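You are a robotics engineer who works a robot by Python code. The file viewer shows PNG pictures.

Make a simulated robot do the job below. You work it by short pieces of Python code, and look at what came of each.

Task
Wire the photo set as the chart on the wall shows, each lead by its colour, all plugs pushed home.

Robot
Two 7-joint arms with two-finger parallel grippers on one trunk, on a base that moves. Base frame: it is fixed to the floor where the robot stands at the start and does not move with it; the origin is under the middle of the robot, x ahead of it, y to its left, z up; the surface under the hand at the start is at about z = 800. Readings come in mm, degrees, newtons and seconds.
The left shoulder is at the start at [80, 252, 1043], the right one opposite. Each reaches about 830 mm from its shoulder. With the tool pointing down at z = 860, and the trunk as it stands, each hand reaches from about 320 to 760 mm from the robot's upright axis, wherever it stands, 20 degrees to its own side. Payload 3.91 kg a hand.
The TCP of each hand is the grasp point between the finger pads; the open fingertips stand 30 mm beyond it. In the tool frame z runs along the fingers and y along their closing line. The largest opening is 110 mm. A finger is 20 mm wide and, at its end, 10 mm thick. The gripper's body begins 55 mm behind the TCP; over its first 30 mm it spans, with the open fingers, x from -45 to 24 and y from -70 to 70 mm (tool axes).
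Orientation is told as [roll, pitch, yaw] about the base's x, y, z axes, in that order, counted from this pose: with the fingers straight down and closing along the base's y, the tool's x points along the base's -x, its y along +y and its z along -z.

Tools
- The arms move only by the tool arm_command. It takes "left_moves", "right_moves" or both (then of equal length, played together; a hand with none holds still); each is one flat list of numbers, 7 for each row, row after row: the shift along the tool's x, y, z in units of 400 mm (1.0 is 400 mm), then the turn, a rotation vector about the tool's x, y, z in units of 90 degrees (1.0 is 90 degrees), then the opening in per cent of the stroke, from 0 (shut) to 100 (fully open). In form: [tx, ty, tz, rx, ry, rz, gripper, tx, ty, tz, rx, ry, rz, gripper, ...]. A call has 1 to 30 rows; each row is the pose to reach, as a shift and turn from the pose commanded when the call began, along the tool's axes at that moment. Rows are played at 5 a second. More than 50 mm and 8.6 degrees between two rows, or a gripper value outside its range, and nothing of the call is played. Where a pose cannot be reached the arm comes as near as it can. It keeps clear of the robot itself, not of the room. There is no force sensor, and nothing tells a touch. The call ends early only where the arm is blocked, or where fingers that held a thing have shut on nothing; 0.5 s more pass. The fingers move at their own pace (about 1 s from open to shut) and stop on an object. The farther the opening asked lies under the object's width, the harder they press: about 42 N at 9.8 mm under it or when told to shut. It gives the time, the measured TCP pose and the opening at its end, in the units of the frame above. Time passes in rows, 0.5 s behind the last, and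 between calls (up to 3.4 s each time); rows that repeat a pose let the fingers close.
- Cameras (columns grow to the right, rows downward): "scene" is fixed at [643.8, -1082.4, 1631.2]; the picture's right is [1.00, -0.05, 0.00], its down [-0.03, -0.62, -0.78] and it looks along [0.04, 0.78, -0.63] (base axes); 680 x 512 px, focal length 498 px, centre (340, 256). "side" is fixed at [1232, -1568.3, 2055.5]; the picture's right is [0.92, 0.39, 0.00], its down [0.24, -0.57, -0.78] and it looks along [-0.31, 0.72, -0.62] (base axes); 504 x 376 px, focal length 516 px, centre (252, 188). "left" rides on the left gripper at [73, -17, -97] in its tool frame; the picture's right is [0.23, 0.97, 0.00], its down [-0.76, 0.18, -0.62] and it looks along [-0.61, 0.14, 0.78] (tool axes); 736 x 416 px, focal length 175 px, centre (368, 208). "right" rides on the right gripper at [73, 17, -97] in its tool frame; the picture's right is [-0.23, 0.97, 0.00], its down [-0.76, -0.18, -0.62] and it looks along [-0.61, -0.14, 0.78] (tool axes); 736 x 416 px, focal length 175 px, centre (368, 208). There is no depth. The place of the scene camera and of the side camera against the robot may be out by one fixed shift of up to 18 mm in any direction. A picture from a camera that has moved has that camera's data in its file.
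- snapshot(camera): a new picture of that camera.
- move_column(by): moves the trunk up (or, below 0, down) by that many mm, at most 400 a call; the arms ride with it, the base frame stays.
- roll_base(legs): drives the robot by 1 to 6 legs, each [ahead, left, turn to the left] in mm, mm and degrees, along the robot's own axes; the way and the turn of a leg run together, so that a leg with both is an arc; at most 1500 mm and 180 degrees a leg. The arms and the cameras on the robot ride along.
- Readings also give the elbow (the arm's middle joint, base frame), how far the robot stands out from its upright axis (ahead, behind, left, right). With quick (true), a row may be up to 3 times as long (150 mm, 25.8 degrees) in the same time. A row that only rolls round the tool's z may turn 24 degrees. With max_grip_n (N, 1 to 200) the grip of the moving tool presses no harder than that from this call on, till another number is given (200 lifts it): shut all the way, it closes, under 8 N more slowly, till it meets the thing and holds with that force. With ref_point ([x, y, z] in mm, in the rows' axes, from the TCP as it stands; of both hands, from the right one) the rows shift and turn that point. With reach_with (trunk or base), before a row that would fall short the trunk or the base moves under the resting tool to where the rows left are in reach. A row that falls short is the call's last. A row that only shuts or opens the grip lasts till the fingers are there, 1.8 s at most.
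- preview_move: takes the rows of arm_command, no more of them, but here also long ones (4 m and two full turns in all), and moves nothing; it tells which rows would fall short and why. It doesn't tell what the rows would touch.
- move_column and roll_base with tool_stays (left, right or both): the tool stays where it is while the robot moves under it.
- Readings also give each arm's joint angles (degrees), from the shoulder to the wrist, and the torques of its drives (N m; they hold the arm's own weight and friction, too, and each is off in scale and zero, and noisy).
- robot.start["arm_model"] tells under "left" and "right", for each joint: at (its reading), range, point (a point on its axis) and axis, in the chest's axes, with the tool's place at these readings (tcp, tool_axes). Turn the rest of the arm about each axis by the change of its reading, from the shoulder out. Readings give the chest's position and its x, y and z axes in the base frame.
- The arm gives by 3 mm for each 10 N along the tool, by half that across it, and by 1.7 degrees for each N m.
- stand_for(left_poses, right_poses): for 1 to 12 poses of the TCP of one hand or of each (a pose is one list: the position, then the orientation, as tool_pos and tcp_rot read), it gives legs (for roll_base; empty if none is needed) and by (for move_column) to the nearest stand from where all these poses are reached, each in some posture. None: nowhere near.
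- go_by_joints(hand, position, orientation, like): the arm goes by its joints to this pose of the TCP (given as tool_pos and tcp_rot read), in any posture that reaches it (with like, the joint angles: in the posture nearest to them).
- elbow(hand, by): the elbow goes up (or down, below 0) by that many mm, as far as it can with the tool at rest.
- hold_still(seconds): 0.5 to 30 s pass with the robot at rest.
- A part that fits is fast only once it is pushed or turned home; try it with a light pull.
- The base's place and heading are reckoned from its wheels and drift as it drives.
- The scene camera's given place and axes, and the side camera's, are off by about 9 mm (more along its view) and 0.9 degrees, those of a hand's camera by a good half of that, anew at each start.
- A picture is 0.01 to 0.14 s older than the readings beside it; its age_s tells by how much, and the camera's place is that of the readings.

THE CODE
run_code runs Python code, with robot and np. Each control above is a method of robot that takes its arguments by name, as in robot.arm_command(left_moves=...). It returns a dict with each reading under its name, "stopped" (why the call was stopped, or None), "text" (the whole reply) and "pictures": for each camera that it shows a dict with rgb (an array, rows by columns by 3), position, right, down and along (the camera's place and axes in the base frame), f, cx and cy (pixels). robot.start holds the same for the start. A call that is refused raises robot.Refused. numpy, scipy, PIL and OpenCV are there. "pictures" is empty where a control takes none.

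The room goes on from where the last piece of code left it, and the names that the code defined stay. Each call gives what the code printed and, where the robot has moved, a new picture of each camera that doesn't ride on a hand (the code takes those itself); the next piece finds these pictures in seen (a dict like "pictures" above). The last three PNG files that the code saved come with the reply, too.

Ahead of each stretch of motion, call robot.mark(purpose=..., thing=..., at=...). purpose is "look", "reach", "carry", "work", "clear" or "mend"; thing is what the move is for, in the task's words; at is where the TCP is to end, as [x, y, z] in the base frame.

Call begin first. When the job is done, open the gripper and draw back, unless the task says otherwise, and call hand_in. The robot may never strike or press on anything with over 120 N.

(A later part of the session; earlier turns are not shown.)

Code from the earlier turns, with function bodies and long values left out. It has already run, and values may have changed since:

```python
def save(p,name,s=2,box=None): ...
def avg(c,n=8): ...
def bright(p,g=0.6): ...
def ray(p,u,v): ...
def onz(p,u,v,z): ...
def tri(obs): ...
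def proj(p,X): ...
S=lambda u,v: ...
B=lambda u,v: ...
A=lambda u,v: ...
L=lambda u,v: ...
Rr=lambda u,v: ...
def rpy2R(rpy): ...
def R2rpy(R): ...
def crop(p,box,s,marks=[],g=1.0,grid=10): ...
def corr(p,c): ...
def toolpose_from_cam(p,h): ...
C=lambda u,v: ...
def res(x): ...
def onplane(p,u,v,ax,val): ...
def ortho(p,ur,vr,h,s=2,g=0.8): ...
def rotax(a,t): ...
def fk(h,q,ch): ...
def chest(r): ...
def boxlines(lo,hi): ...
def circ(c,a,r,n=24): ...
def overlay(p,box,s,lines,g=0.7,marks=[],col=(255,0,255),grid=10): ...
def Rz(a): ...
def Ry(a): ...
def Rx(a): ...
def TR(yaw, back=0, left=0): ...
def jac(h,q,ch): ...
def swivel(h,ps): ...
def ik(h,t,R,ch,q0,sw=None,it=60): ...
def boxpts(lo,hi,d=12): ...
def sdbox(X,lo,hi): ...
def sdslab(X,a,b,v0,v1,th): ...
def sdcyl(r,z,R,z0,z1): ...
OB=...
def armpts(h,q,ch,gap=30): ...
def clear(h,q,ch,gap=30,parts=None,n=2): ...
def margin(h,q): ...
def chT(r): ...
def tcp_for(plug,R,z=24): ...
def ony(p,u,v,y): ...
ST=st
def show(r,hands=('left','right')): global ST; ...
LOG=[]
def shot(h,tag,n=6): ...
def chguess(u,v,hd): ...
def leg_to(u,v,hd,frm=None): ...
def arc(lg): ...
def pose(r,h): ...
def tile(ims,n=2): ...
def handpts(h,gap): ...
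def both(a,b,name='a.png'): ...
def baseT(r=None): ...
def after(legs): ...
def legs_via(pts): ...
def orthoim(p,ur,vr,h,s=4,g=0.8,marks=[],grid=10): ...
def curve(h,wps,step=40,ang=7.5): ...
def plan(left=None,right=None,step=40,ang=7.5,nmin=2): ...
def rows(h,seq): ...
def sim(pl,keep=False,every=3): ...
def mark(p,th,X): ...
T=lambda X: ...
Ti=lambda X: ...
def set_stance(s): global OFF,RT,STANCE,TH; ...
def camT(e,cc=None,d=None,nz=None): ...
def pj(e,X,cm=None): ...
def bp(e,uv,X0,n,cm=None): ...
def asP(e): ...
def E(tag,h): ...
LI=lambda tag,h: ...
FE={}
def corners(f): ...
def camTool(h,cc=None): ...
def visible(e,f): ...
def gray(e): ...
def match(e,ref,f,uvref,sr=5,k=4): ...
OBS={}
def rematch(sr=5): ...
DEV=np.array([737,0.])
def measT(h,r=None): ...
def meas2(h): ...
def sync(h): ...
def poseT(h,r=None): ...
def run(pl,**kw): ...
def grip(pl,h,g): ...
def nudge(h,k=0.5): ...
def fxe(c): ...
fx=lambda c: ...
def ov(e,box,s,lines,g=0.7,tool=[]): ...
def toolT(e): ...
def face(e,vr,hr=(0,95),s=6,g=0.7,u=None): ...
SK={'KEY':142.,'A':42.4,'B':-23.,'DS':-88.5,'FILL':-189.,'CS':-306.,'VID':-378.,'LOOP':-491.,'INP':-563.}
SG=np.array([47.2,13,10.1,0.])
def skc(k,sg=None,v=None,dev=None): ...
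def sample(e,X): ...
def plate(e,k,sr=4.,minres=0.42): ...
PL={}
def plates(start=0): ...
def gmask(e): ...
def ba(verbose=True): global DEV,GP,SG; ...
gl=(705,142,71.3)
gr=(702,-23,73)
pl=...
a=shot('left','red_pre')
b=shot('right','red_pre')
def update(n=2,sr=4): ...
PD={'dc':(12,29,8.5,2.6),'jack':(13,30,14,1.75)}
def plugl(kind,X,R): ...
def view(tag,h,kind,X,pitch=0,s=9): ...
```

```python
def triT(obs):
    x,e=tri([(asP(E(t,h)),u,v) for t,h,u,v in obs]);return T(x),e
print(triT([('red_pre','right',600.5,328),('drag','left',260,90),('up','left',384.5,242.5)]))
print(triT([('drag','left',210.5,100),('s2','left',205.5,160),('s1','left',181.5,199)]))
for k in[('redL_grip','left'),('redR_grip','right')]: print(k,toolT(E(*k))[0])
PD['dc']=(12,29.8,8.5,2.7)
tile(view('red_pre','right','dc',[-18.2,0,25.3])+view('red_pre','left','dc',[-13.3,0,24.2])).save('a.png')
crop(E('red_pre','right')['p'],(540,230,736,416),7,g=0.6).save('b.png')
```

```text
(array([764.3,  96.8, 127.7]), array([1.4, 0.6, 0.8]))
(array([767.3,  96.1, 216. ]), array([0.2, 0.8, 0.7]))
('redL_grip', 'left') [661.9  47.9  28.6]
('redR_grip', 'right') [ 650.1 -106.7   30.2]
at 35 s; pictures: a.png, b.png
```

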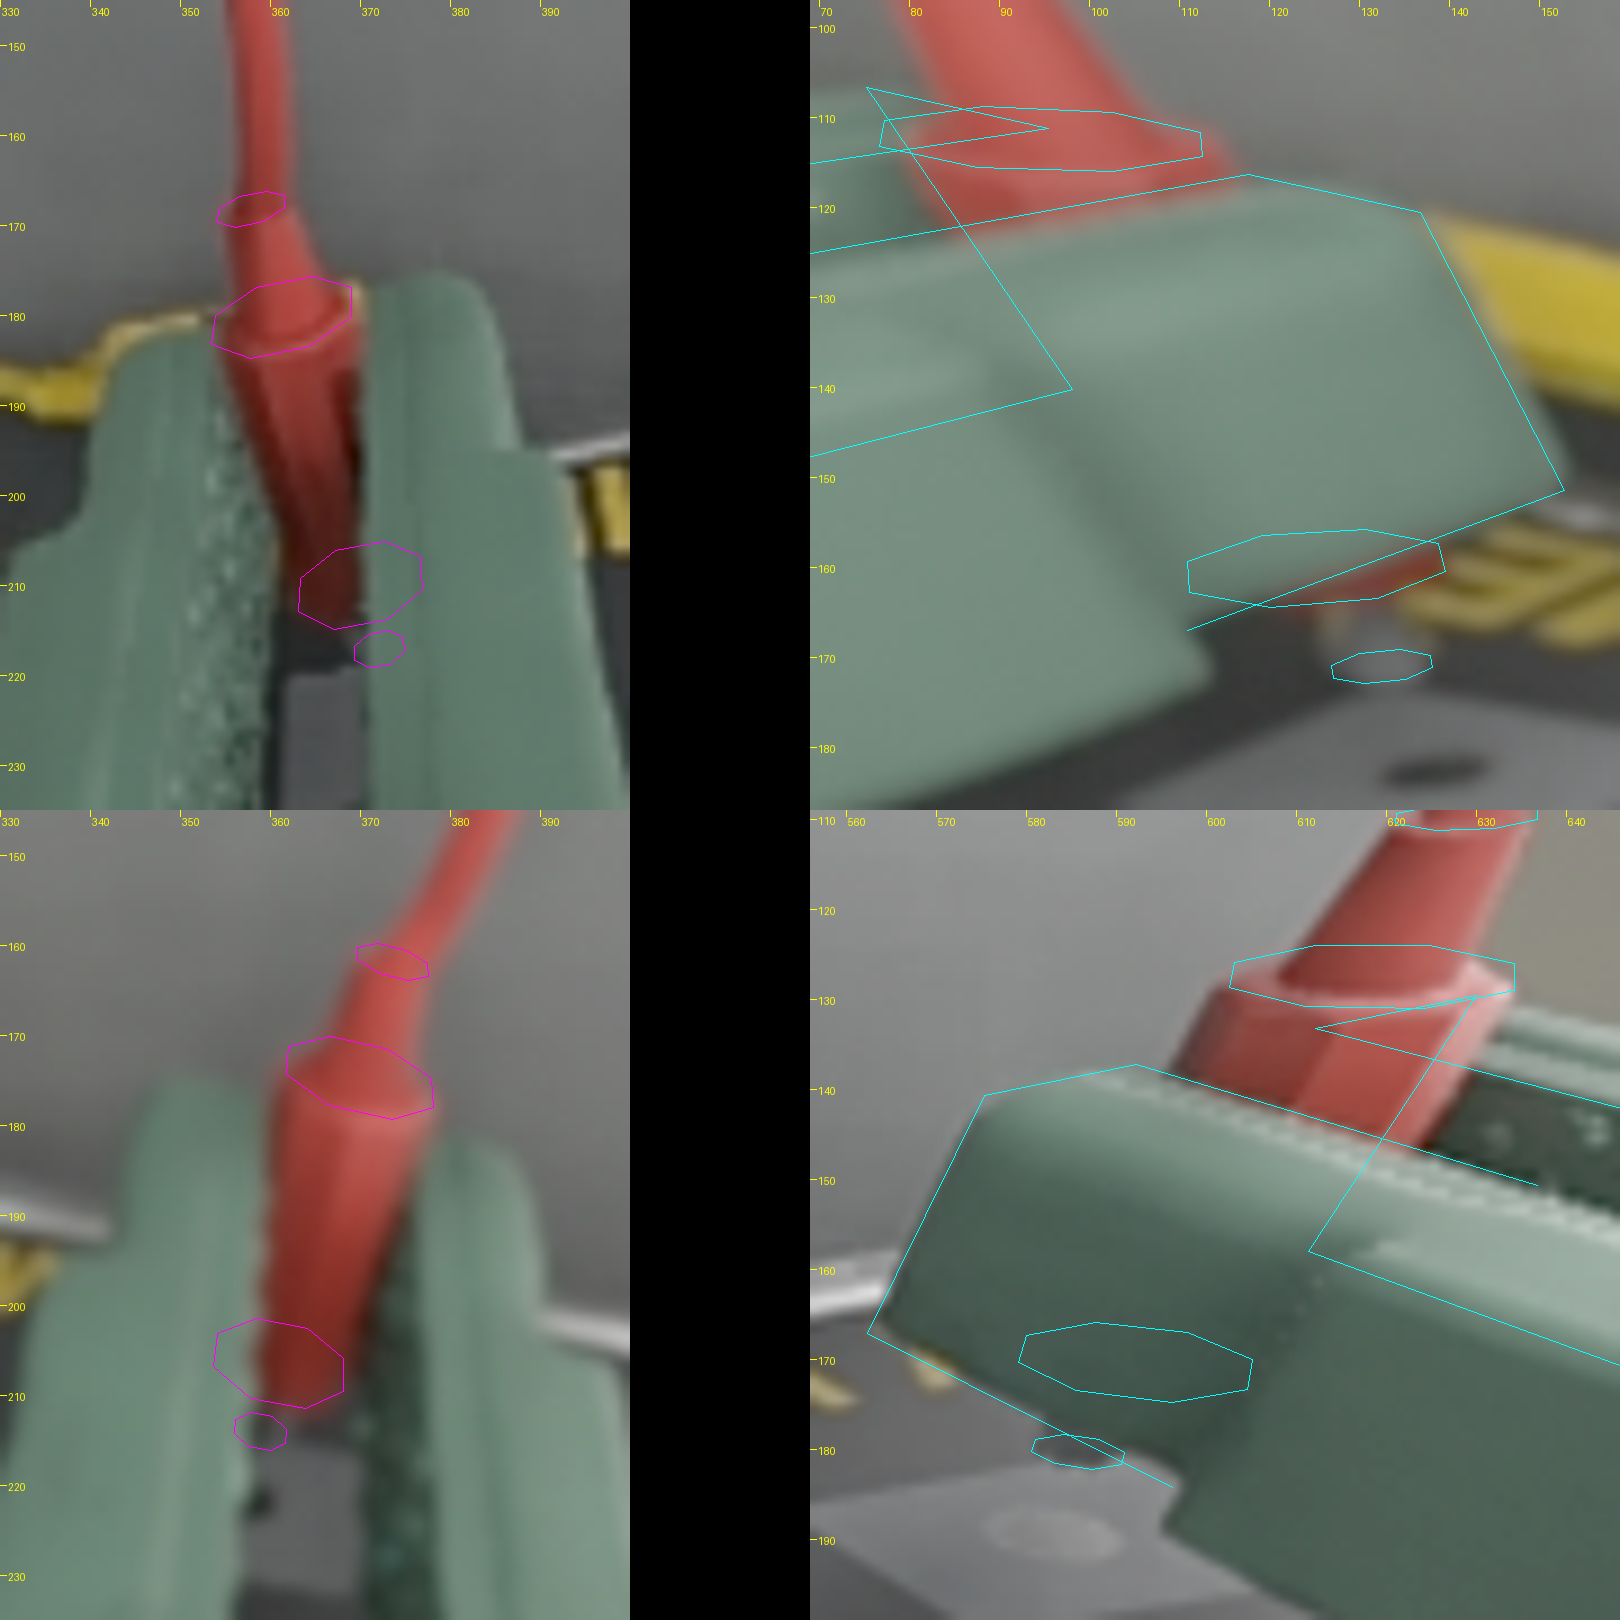

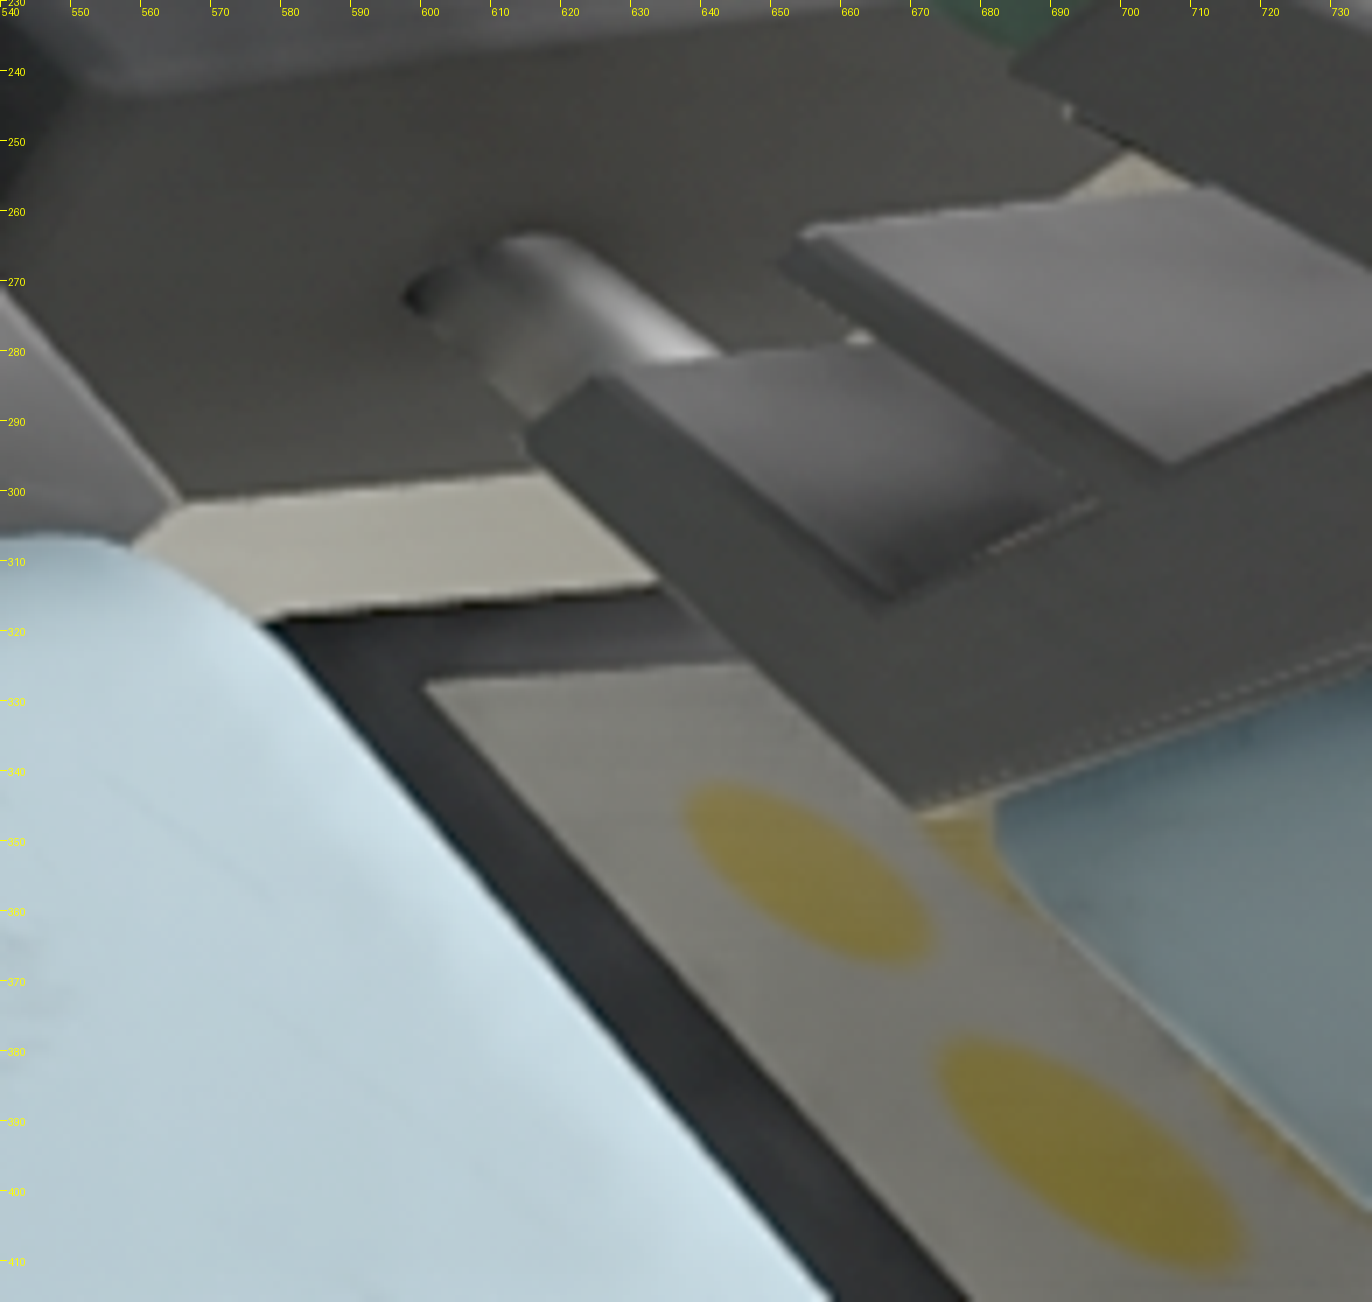

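```python
PD['dc']=(12,29.5,8.5,2.7)
OB['lampK']=lambda X:sdbox(X,(766,90,121),(789,194,223));OB['lampF']=lambda X:sdbox(X,(766,-240,121),(789,-136,223))
TIP={'right':np.array([-26.8,0,25.3]),'left':np.array([-22.1,0,24.0])}
def hole(k): return np.array([DEV[0]+DEV[1]*(SK[k]+100)/1000,SK[k],SG[0]])
def last(h): return [e for e in LOG if e['h']==h][-1]
def off(h,k):
    t,R=toolT(last(h));return t+R@TIP[h]-hole(k)
def aim(h,k,du,Rw,extra=(0,0,0)):
    t,R=toolT(last(h));tc,Rc=poseT(h);tw=hole(k)+[du,0,0]+extra-Rw@TIP[h]
    return tc+tw-t,Rw@R.T@Rc
print(off('left','KEY'),off('right','B'))
gl,Rl=aim('left','KEY',-1.5,TR(0,2));gr,Rr_=aim('right','B',-1.5,TR(0))
pl=plan(left=[(gl,Rl,0)],right=[(gr,Rr_,0)],nmin=3)
mark('carry','red lead',gl);r=run(pl)
a=shot('left','red_m');b=shot('right','red_m');update();print(off('left','KEY'),off('right','B'))
tile(view('red_m','right','dc',TIP['right']+[8.5,0,0])+view('red_m','left','dc',TIP['left']+[8.5,0,0])).save('a.png')
```

```text
[-7.8 -0.4 -1.1] [-9.2 -0.8 -1.4]
t 36.0 stopped None base [287.5, -87.9, 27.1] trunk [-415.0, 99.0] chest [ 295.4 -164.   358.7] pitch 25.3
  left [711.5 141.6  69.3] [-0.1 -1.7  0.1] gap 11.4 q [ 125.   42. -119.  102.  -89.   65. -131.] sw 21 [(11, 'box', 'lampK'), (14, 'fing', 'dev')]
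  right [709.2 -22.4  73.3] [-0.   0.2 -0. ] gap 11.3 q [ 121.   -3. -114.   79.  -78.   68.  -92.] sw 23 [(17, 'fing', 'dev'), (34, 'fore', 'lampF')]
   err [ 0.6 -0.8 -2.4 -0.   0.2 -0.1] [-0.  -1.8 -1.5 -0.1 -0.  -0.2] tq [14.23, -0.79, 8.6, -1.54, -0.22, 0.06, 0.08]
   err [-0.7  0.1 -1.3 -0.2 -0.  -0.3] [-1.   0.1 -0.4 -0.2 -0.  -0.1] tq [18.82, -0.06, 6.55, -1.14, -0.17, -0.28, 0.07]
["left joints allow a turn about the tool's z of: [40.0, -300.0]", "right joints allow a turn about the tool's z of: [210.0, -80.0]"]
21 red_m left A [41.91, 47.24] size 26.57 20.6 True
22 red_m right A [42.35, 48.73] size 26.24 20.23 True
22 red_m right DS [-87.24, 48.88] size 26.31 20.31 True
22 red_m right FILL [-186.53, 49.09] size 26.38 20.05 True
21 red_m left A [42.24, 47.5] size 26.48 20.55 True
22 red_m right A [42.22, 47.53] size 26.33 20.33 True
22 red_m right DS [-88.01, 47.48] size 26.47 20.43 True
22 red_m right FILL [-188.02, 47.52] size 26.61 20.19 True
cost 172 1076 {'left': [1.63, -4.56, 5.74, 0.36, 0.39, -0.72], 'right': [2.44, -4.64, 2.94, 0.26, 0.01, -0.06]} DEV [736.9  -1.3] SG [47.5 13.2 10.1  0.1] drift [3.0, -2.68, -0.06] {'KEY': 141.7, 'A': 42.2, 'B': -22.8, 'DS': -88.0, 'FILL': -188.0, 'CS': -306.0, 'VID': -378.0, 'LOOP': -491.0, 'INP': -563.0}
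  red_m left nz [-0.45, 0.22, -0.26, -0.01, -0.03, -0.01] {'A': [0.0, -0.0], 'n2': [0.1, 0.0], 'br1': [-0.1, 0.1], 'm3': [-0.0, -0.1]} ['A']
  red_m right nz [-0.37, -0.31, 0.1, 0.06, -0.02, -0.0] {'A': [-0.0, 0.1], 'FILL': [-0.0, 0.0], 'FILL_l': [0.0, -0.1], 'CS': [-0.0, -0.0], 'CS_l': [-0.0, -0.0], 'VID': [-0.0, -0.0], 'VID_l': [-0.0, 0.0], 'n1': [-0.1, 0.0], 'n4': [-0.0, 0.0], 'n5': [0.0, 0.0], 'n6': [0.2, -0.1], 'br2': [-0.0, 0.0], 'bc1': [0.0, -0.1], 'm0': [-2.1, 0.1], 'm2': [0.0, -0.1], 'm7': [-0.1, 0.1], 'm8': [-0.0, -0.0], 'm9': [-0.0, -0.0], 'm10': [-0.1, -0.1], 'm11': [0.0, 0.0], 'm12': [0.0, 0.0], 'KEY_l-1': [-0.1, 0.1], 'KEY_l+1': [1.4, -2.4], 'DS_l-1': [0.1, 0.0], 'FILL_l-1': [0.0, -0.0], 'CS_l-1': [0.0, 0.0], 'CS_l+1': [0.0, 0.0], 'VID_l-1': [-0.1, 0.0], 'VID_l+1': [0.0, 0.0]} ['A', 'DS', 'FILL']
left tool [711.4 140.6  70.1] [-0.2 -1.8  0. ] cmd [711.  142.4  71.7]
right tool [708.8 -22.7  73.4] [-0.   0.3  0. ] cmd [710.  -22.4  74.6]
[-2.3 -1.1 -0.7] [-1.3  0.1  0.4]
at 36 s; pictures: scene, side, a.png
```

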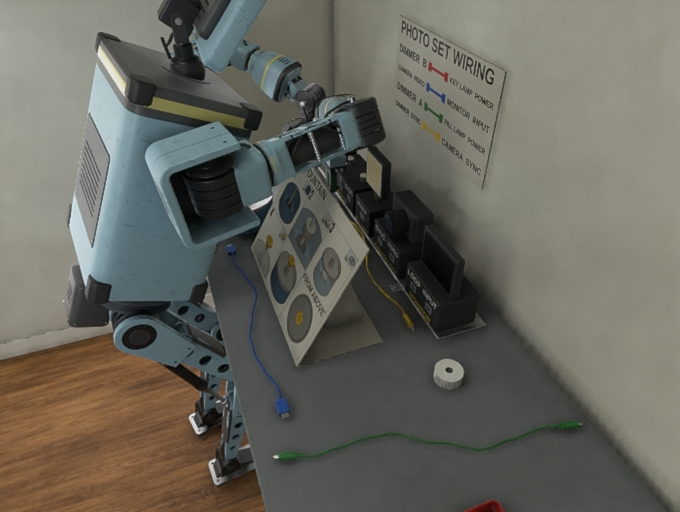

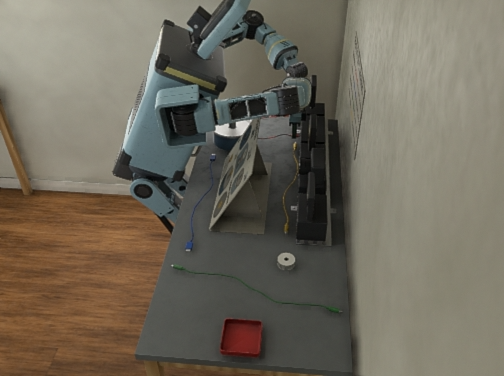

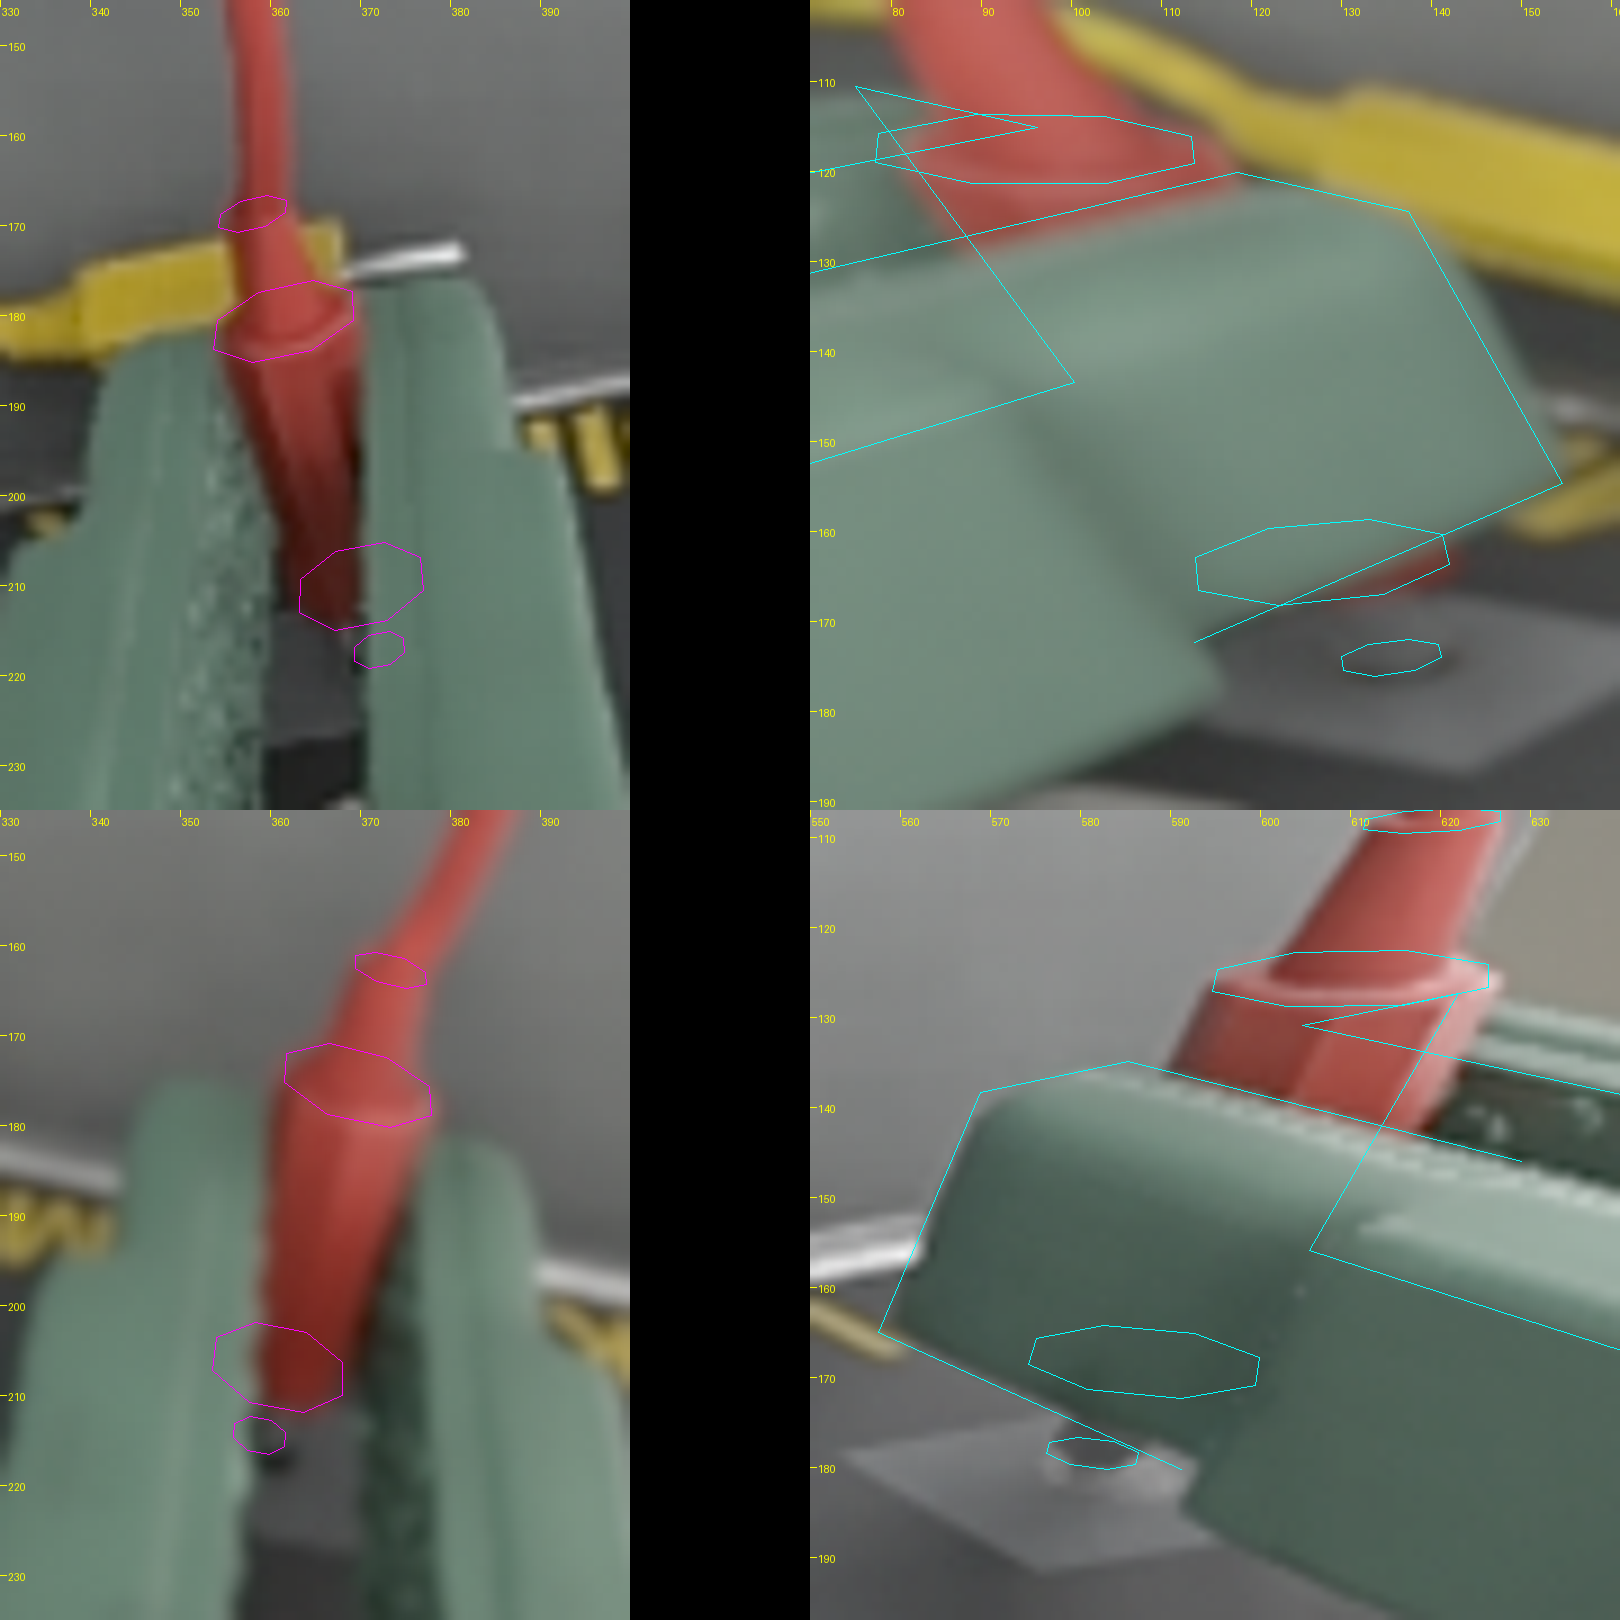

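```python
def lin(h,ds,g=0,R=None):
    t,Rc=poseT(h);return [(t+np.array(d,float),Rc if R is None else R,g) for d in ds]
pl={'right':lin('right',[(d,0,-0.1) for d in(1.5,3.5,6,8.5,11,12.5)]),'left':lin('left',[(1,1.1,0.8)]*6)}
mark('work','red lead',pl['right'][-1][0]);r=run(pl)
import io,contextlib
def upd(n=2,sr=4):
    with contextlib.redirect_stdout(io.StringIO()): rematch(sr);plates(len(LOG)-n);ba(False);rematch(3);plates(len(LOG)-n);ba(False)
    for i in range(len(LOG)-n,len(LOG)):
        e=LOG[i];t,R=toolT(e);rs=[np.linalg.norm(o[i]-pj(e,FE[k]['X'])) for k,o in OBS.items() if i in o]
        print(e['h'],'tool',t,R2rpy(R),'cmd',poseT(e['h'])[0],'n',len(rs),'med',np.round(np.median(rs),2) if rs else None,[k for k in SK if (i,k) in PL])
a=shot('left','red_p1');b=shot('right','red_p1');upd();print(off('left','KEY'),off('right','B'))
tile(view('red_p1','right','dc',TIP['right']+[8.5,0,0])+view('red_p1','left','dc',TIP['left']+[8.5,0,0])).save('a.png')
```

```text
t 38.2 stopped None base [287.5, -87.9, 27.1] trunk [-415.0, 99.0] chest [ 294.2 -163.7  358.6] pitch 25.3
  right [714.7 -23.   72.5] [0.  0.8 0.3] gap 11.3 q [ 121.   -3. -113.   77.  -78.   68.  -94.] sw 22 [(10, 'fing', 'dev'), (30, 'fore', 'lampF')]
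  left [711.9 141.9  70.7] [-0.1 -1.7  0.1] gap 11.4 q [ 125.   42. -119.  102.  -89.   66. -131.] sw 21 [(11, 'box', 'lampK'), (14, 'fing', 'dev')]
   err [-7.8 -0.6 -2.  -0.2  0.6  0. ] [-8.4 -0.7 -1.  -0.3  0.6  0.1] tq [22.21, 4.54, 6.13, -5.74, -2.2, -0.44, -0.06]
   err [-0.1 -1.7 -1.8 -0.   0.2 -0.1] [-1.  -0.3 -1.1  0.1 -0.1 -0.2] tq [14.34, -1.73, 8.44, -1.18, -0.22, 0.11, 0.08]
["left joints allow a turn about the tool's z of: [40.0, -300.0]", "right joints allow a turn about the tool's z of: [220.0, -70.0]"]
left tool [711.6 142.5  71.1] [-0.1 -1.8  0.1] cmd [712.  143.6  72.5] n 4 med 0.08 ['A']
right tool [714.5 -22.8  73.5] [0.  0.8 0.3] cmd [722.5 -22.3  74.5] n 31 med 0.07 ['A', 'DS']
[-2.1  0.8  0.4] [4.1 0.1 0.4]
at 38 s; pictures: scene, side, a.png
```

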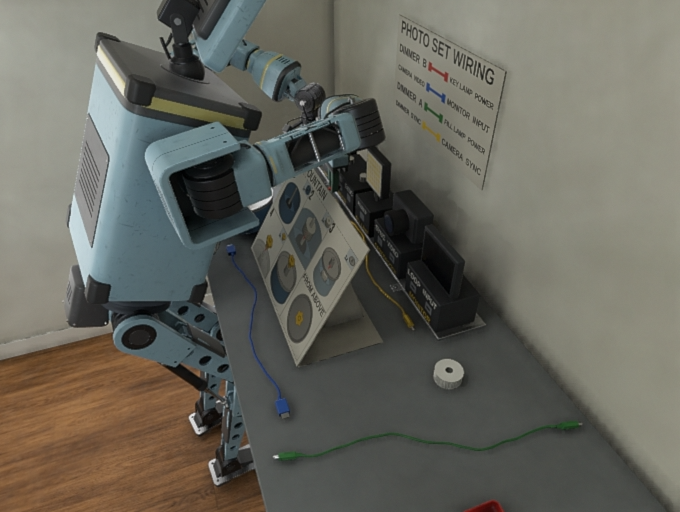

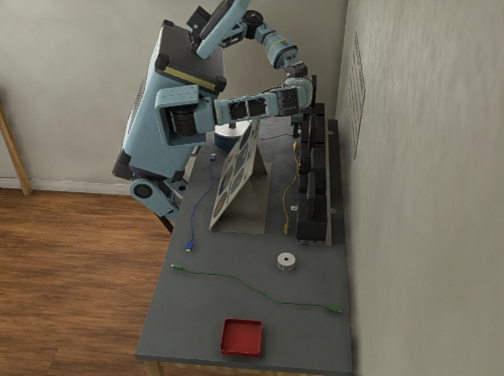

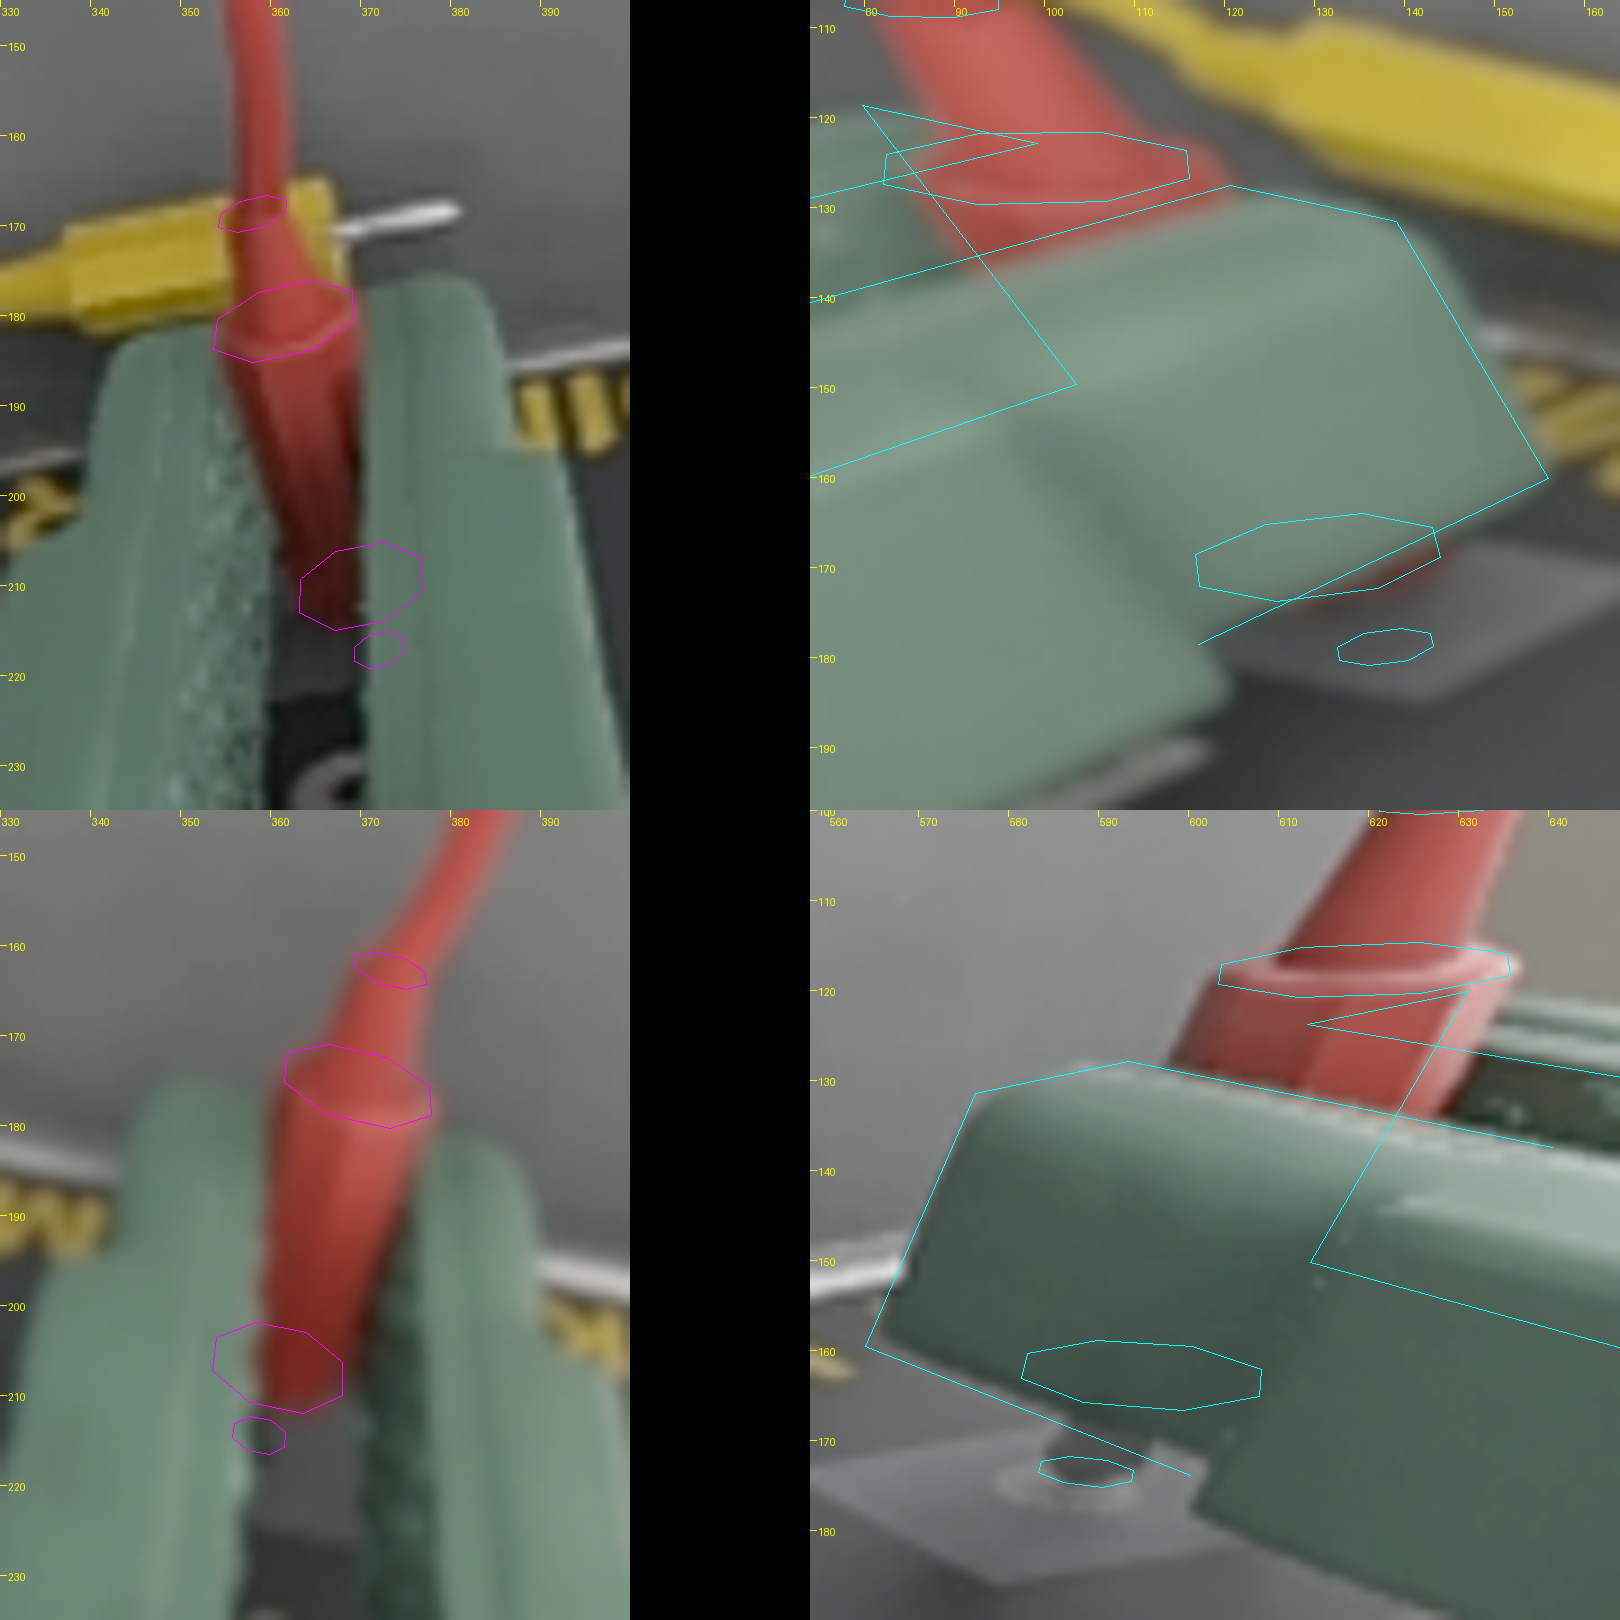

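```python
def force(h,r0,r=None):
    r=r or ST;t,R,ps,axs=fk(h,r[h+'_joint angles'],chT(r));X=t+R@[-10,0,25];J=np.cross(axs,X-ps)/1000
    w=1/np.array([.8,.7,.5,.4,.1,.12,.08]);d=np.array(r[h+'_joint torques'])-r0[h+'_joint torques']
    return np.linalg.lstsq(J*w[:,None],d*w,rcond=None)[0]
F0=E('red_m','right')['st'];print(force('right',F0),force('left',F0))
```

```text
[10.5  0.1  1.8] [-0.2 -0.1 -0.1]
at 38 s; pictures: none, as the robot has not moved
```

```python
pl={'right':lin('right',[(d,0,0) for d in(2.5,5,7.5,10)])}
mark('work','red lead',hole('B')+[-18,0,25]);r=run(pl);print(force('right',F0))
a=shot('left','red_p2');b=shot('right','red_p2');upd();print(off('left','KEY'),off('right','B'))
tile(view('red_p2','right','dc',TIP['right']+[8.5,0,0])+view('red_p2','left','dc',TIP['left']+[8.5,0,0])).save('a.png')
```

```text
t 39.1 stopped None base [287.4, -88.0, 27.1] trunk [-415.0, 99.0] chest [ 292.7 -163.8  359.4] pitch 25.2
  right [719.4 -22.7  73.8] [-0.1  1.4  0.5] gap 11.3 q [ 120.   -3. -113.   76.  -77.   69.  -95.] sw 22 [(6, 'fing', 'dev'), (29, 'fore', 'lampF')]
   err [-13.2  -0.3  -0.7  -0.3   1.1   0.2] [-12.7  -0.7   0.4  -0.4   1.1   0.2] tq [24.23, 7.48, 5.81, -10.32, -4.17, -1.03, -0.16]
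["right joints allow a turn about the tool's z of: [220.0, -70.0]"]
[20.7  1.9  1.3]
left tool [710.4 142.2  71.8] [-0.1 -1.9  0.1] cmd [712.1 143.7  72.5] n 4 med 0.03 ['A']
right tool [718.9 -22.7  73.8] [-0.1  1.3  0.4] cmd [732.5 -22.2  74.5] n 31 med 0.06 ['A', 'DS']
[-3.4  0.5  0.9] [8.3 0.  0.3]
at 39 s; pictures: scene, side, a.png
```

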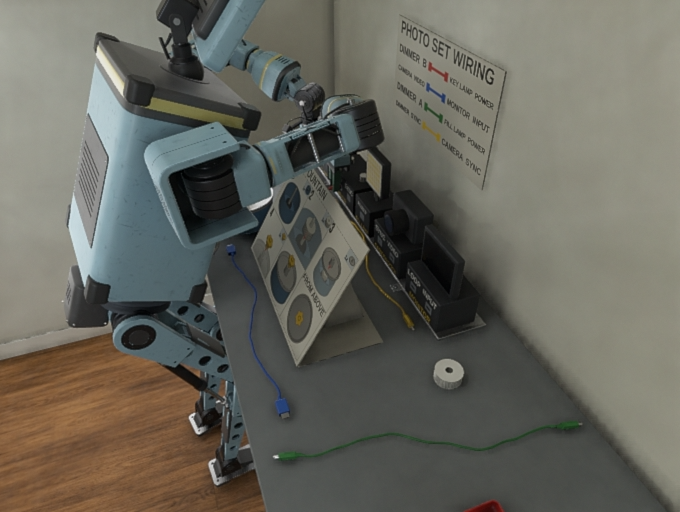

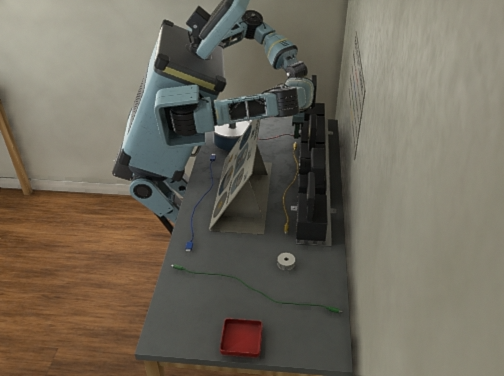

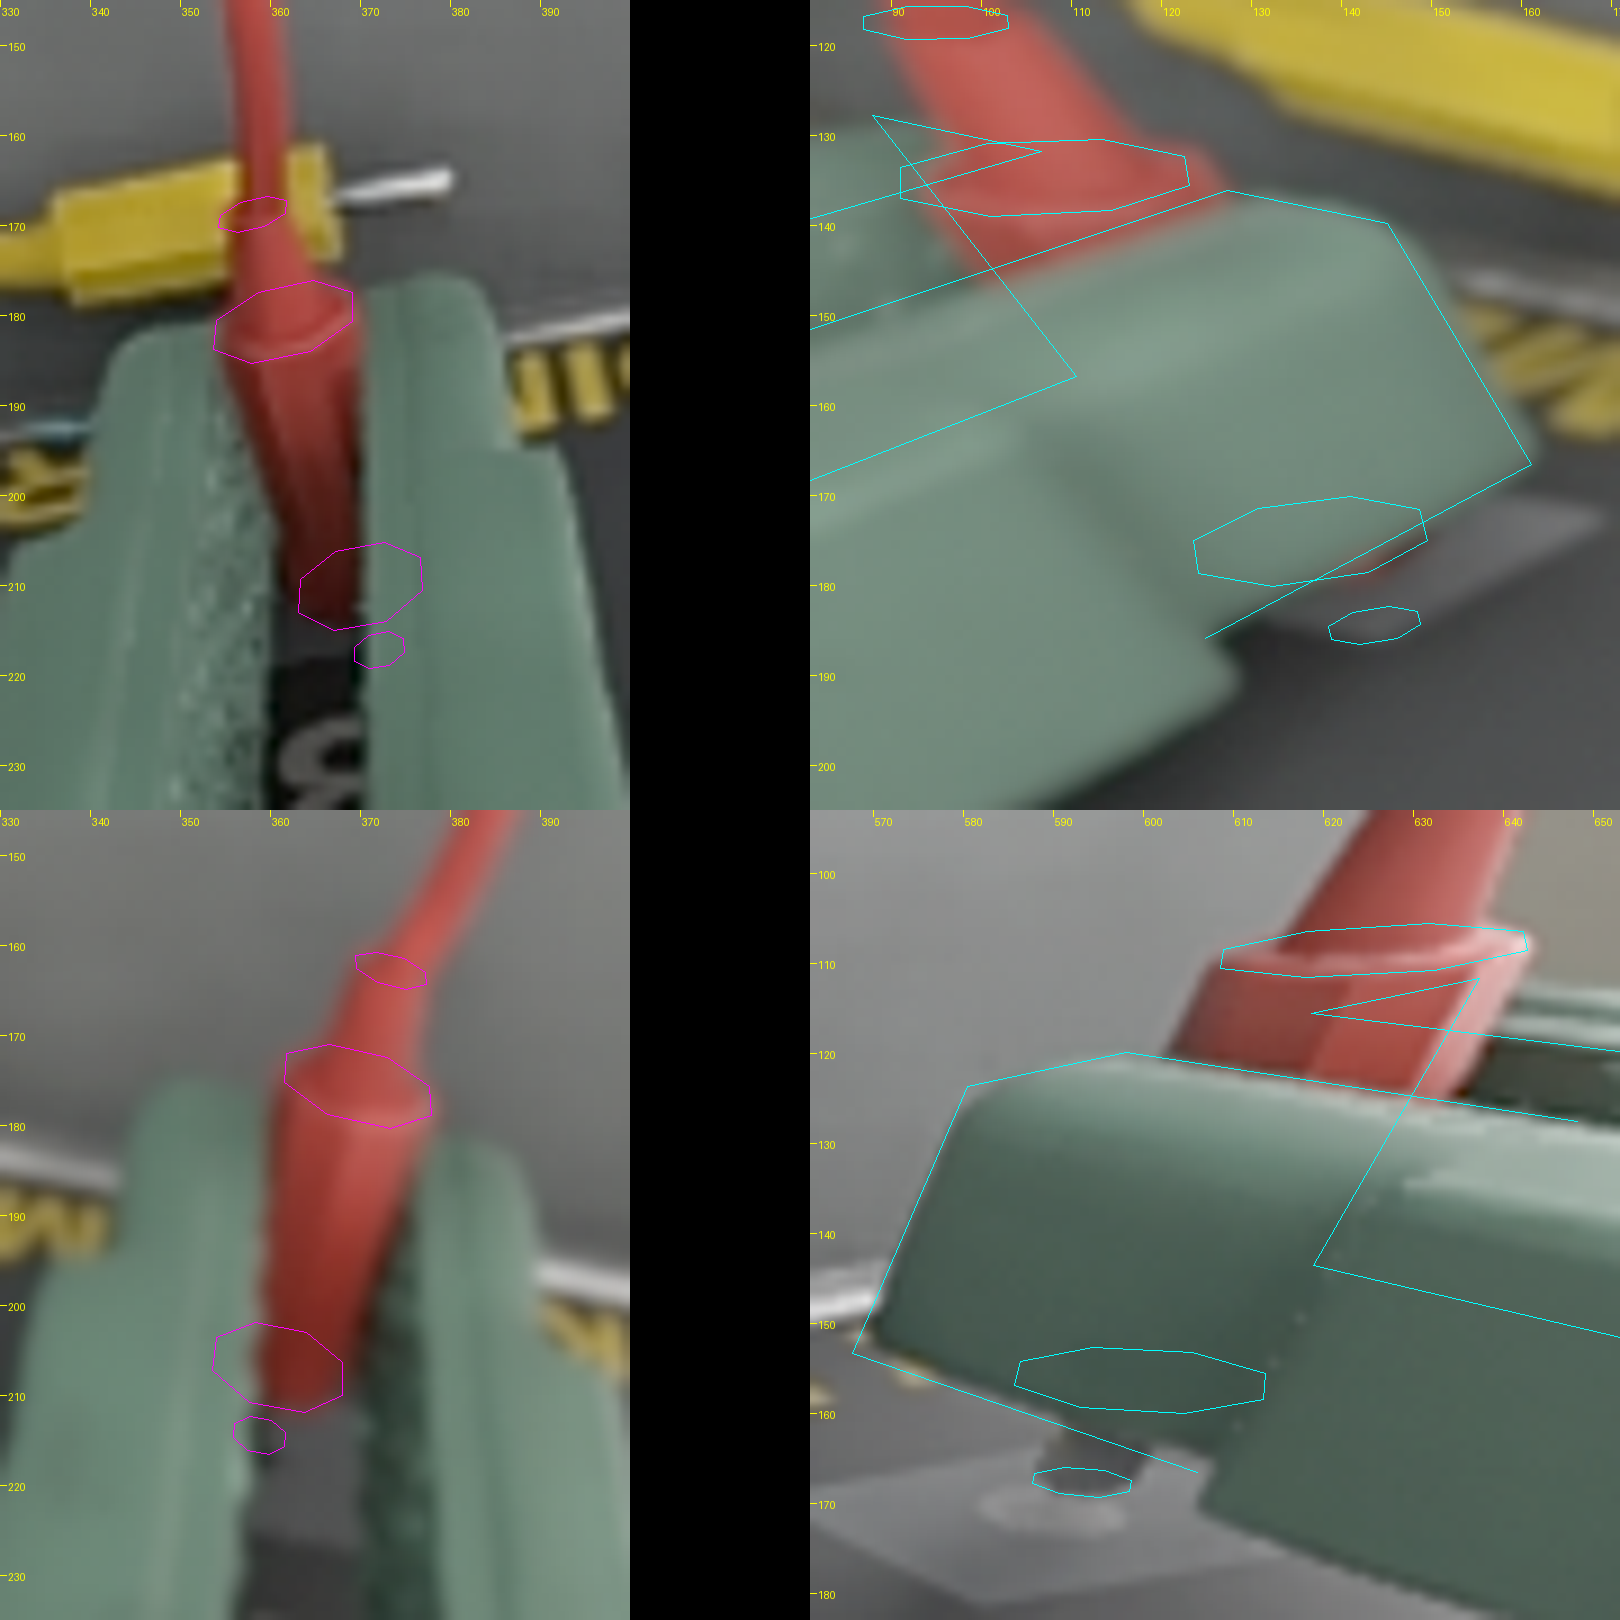

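```python
pl={'right':lin('right',[(d,0,0) for d in(2.5,5)])}
mark('work','red lead',hole('B')+[-18,0,25]);r=run(pl);print(force('right',F0))
b=shot('right','red_p3');upd(1);print(off('right','B'))
```

```text
t 39.7 stopped None base [287.3, -88.0, 27.1] trunk [-415.0, 99.0] chest [ 291.9 -164.8  359.4] pitch 25.2
  right [720.1 -22.1  73.3] [-0.3  2.1  0.5] gap 11.4 q [ 120.   -3. -113.   74.  -76.   70.  -97.] sw 22 [(5, 'fing', 'dev'), (27, 'fore', 'lampF')]
   err [-17.5   0.2  -1.2  -0.5   1.8   0.3] [-17.8  -0.9   0.3  -0.5   1.8   0.2] tq [27.11, 10.96, 4.32, -13.82, -6.31, -1.82, -0.21]
["right joints allow a turn about the tool's z of: [230.0, -70.0]"]
[31.5  3.8 -1.3]
right tool [719.6 -22.7  73.6] [-0.3  2.1  0.4] cmd [737.5 -22.3  74.5] n 29 med 0.05 ['A', 'DS']
[ 8.7  0.  -0.2]
at 40 s; pictures: scene, side
```

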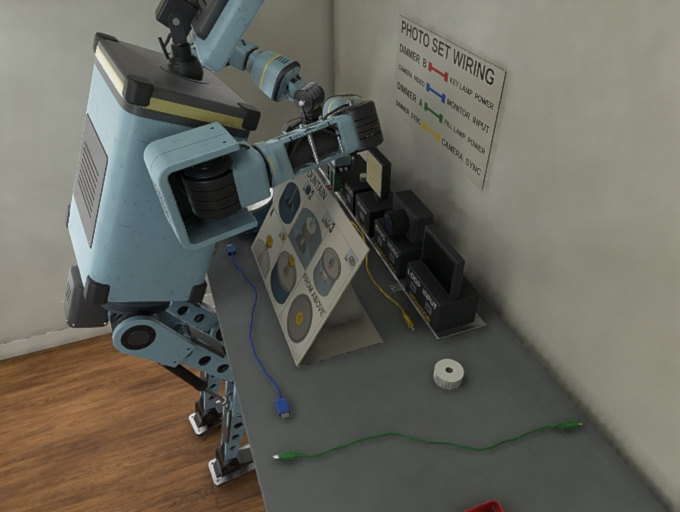

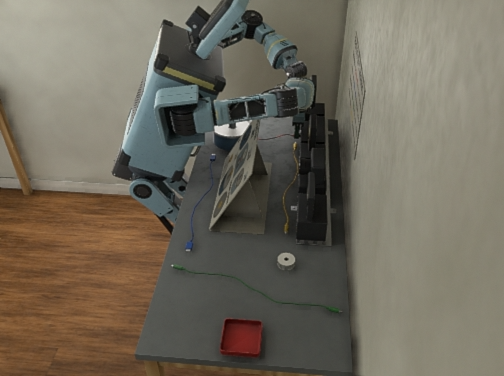

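```python
pl={'right':lin('right',[(d,0,0) for d in(-8,-16,-20.5)])}
mark('work','red lead',hole('B')+[-19,0,25]);r=run(pl);print(force('right',F0))
a=shot('left','red_p4');b=shot('right','red_p4');upd();print(off('left','KEY'),off('right','B'))
tile(view('red_p4','right','dc',TIP['right']+[8.5,0,0])+view('red_p4','left','dc',TIP['left']+[8.5,0,0])).save('a.png')
```

```text
t 40.7 stopped None base [287.8, -87.8, 27.1] trunk [-415.0, 99.0] chest [ 297.2 -163.7  358.8] pitch 25.4
  right [718.4 -22.3  71.9] [ 0.3 -0.3  0. ] gap 11.3 q [ 122.   -3. -114.   78.  -78.   67.  -93.] sw 23 [(6, 'fing', 'dev'), (30, 'fore', 'lampF')]
   err [ 1.5 -0.1 -2.6  0.1 -0.5 -0.2] [ 0.5 -0.7 -1.   0.1 -0.6 -0.2] tq [17.75, -2.52, 7.24, 0.46, 1.25, 0.44, 0.11]
["right joints allow a turn about the tool's z of: [210.0, -80.0]"]
[-7.1 -2.9  3.3]
left tool [713.2 142.1  70.7] [-0.3 -1.9 -0. ] cmd [712.1 143.6  72.5] n 3 med 0.06 ['A']
right tool [718.5 -22.8  72.6] [ 0.3 -0.3  0.1] cmd [717.1 -22.3  74.5] n 32 med 0.08 ['A', 'DS', 'FILL']
[-0.7  0.3 -0.1] [ 8.5 -0.1 -0.1]
at 41 s; pictures: scene, side, a.png
```

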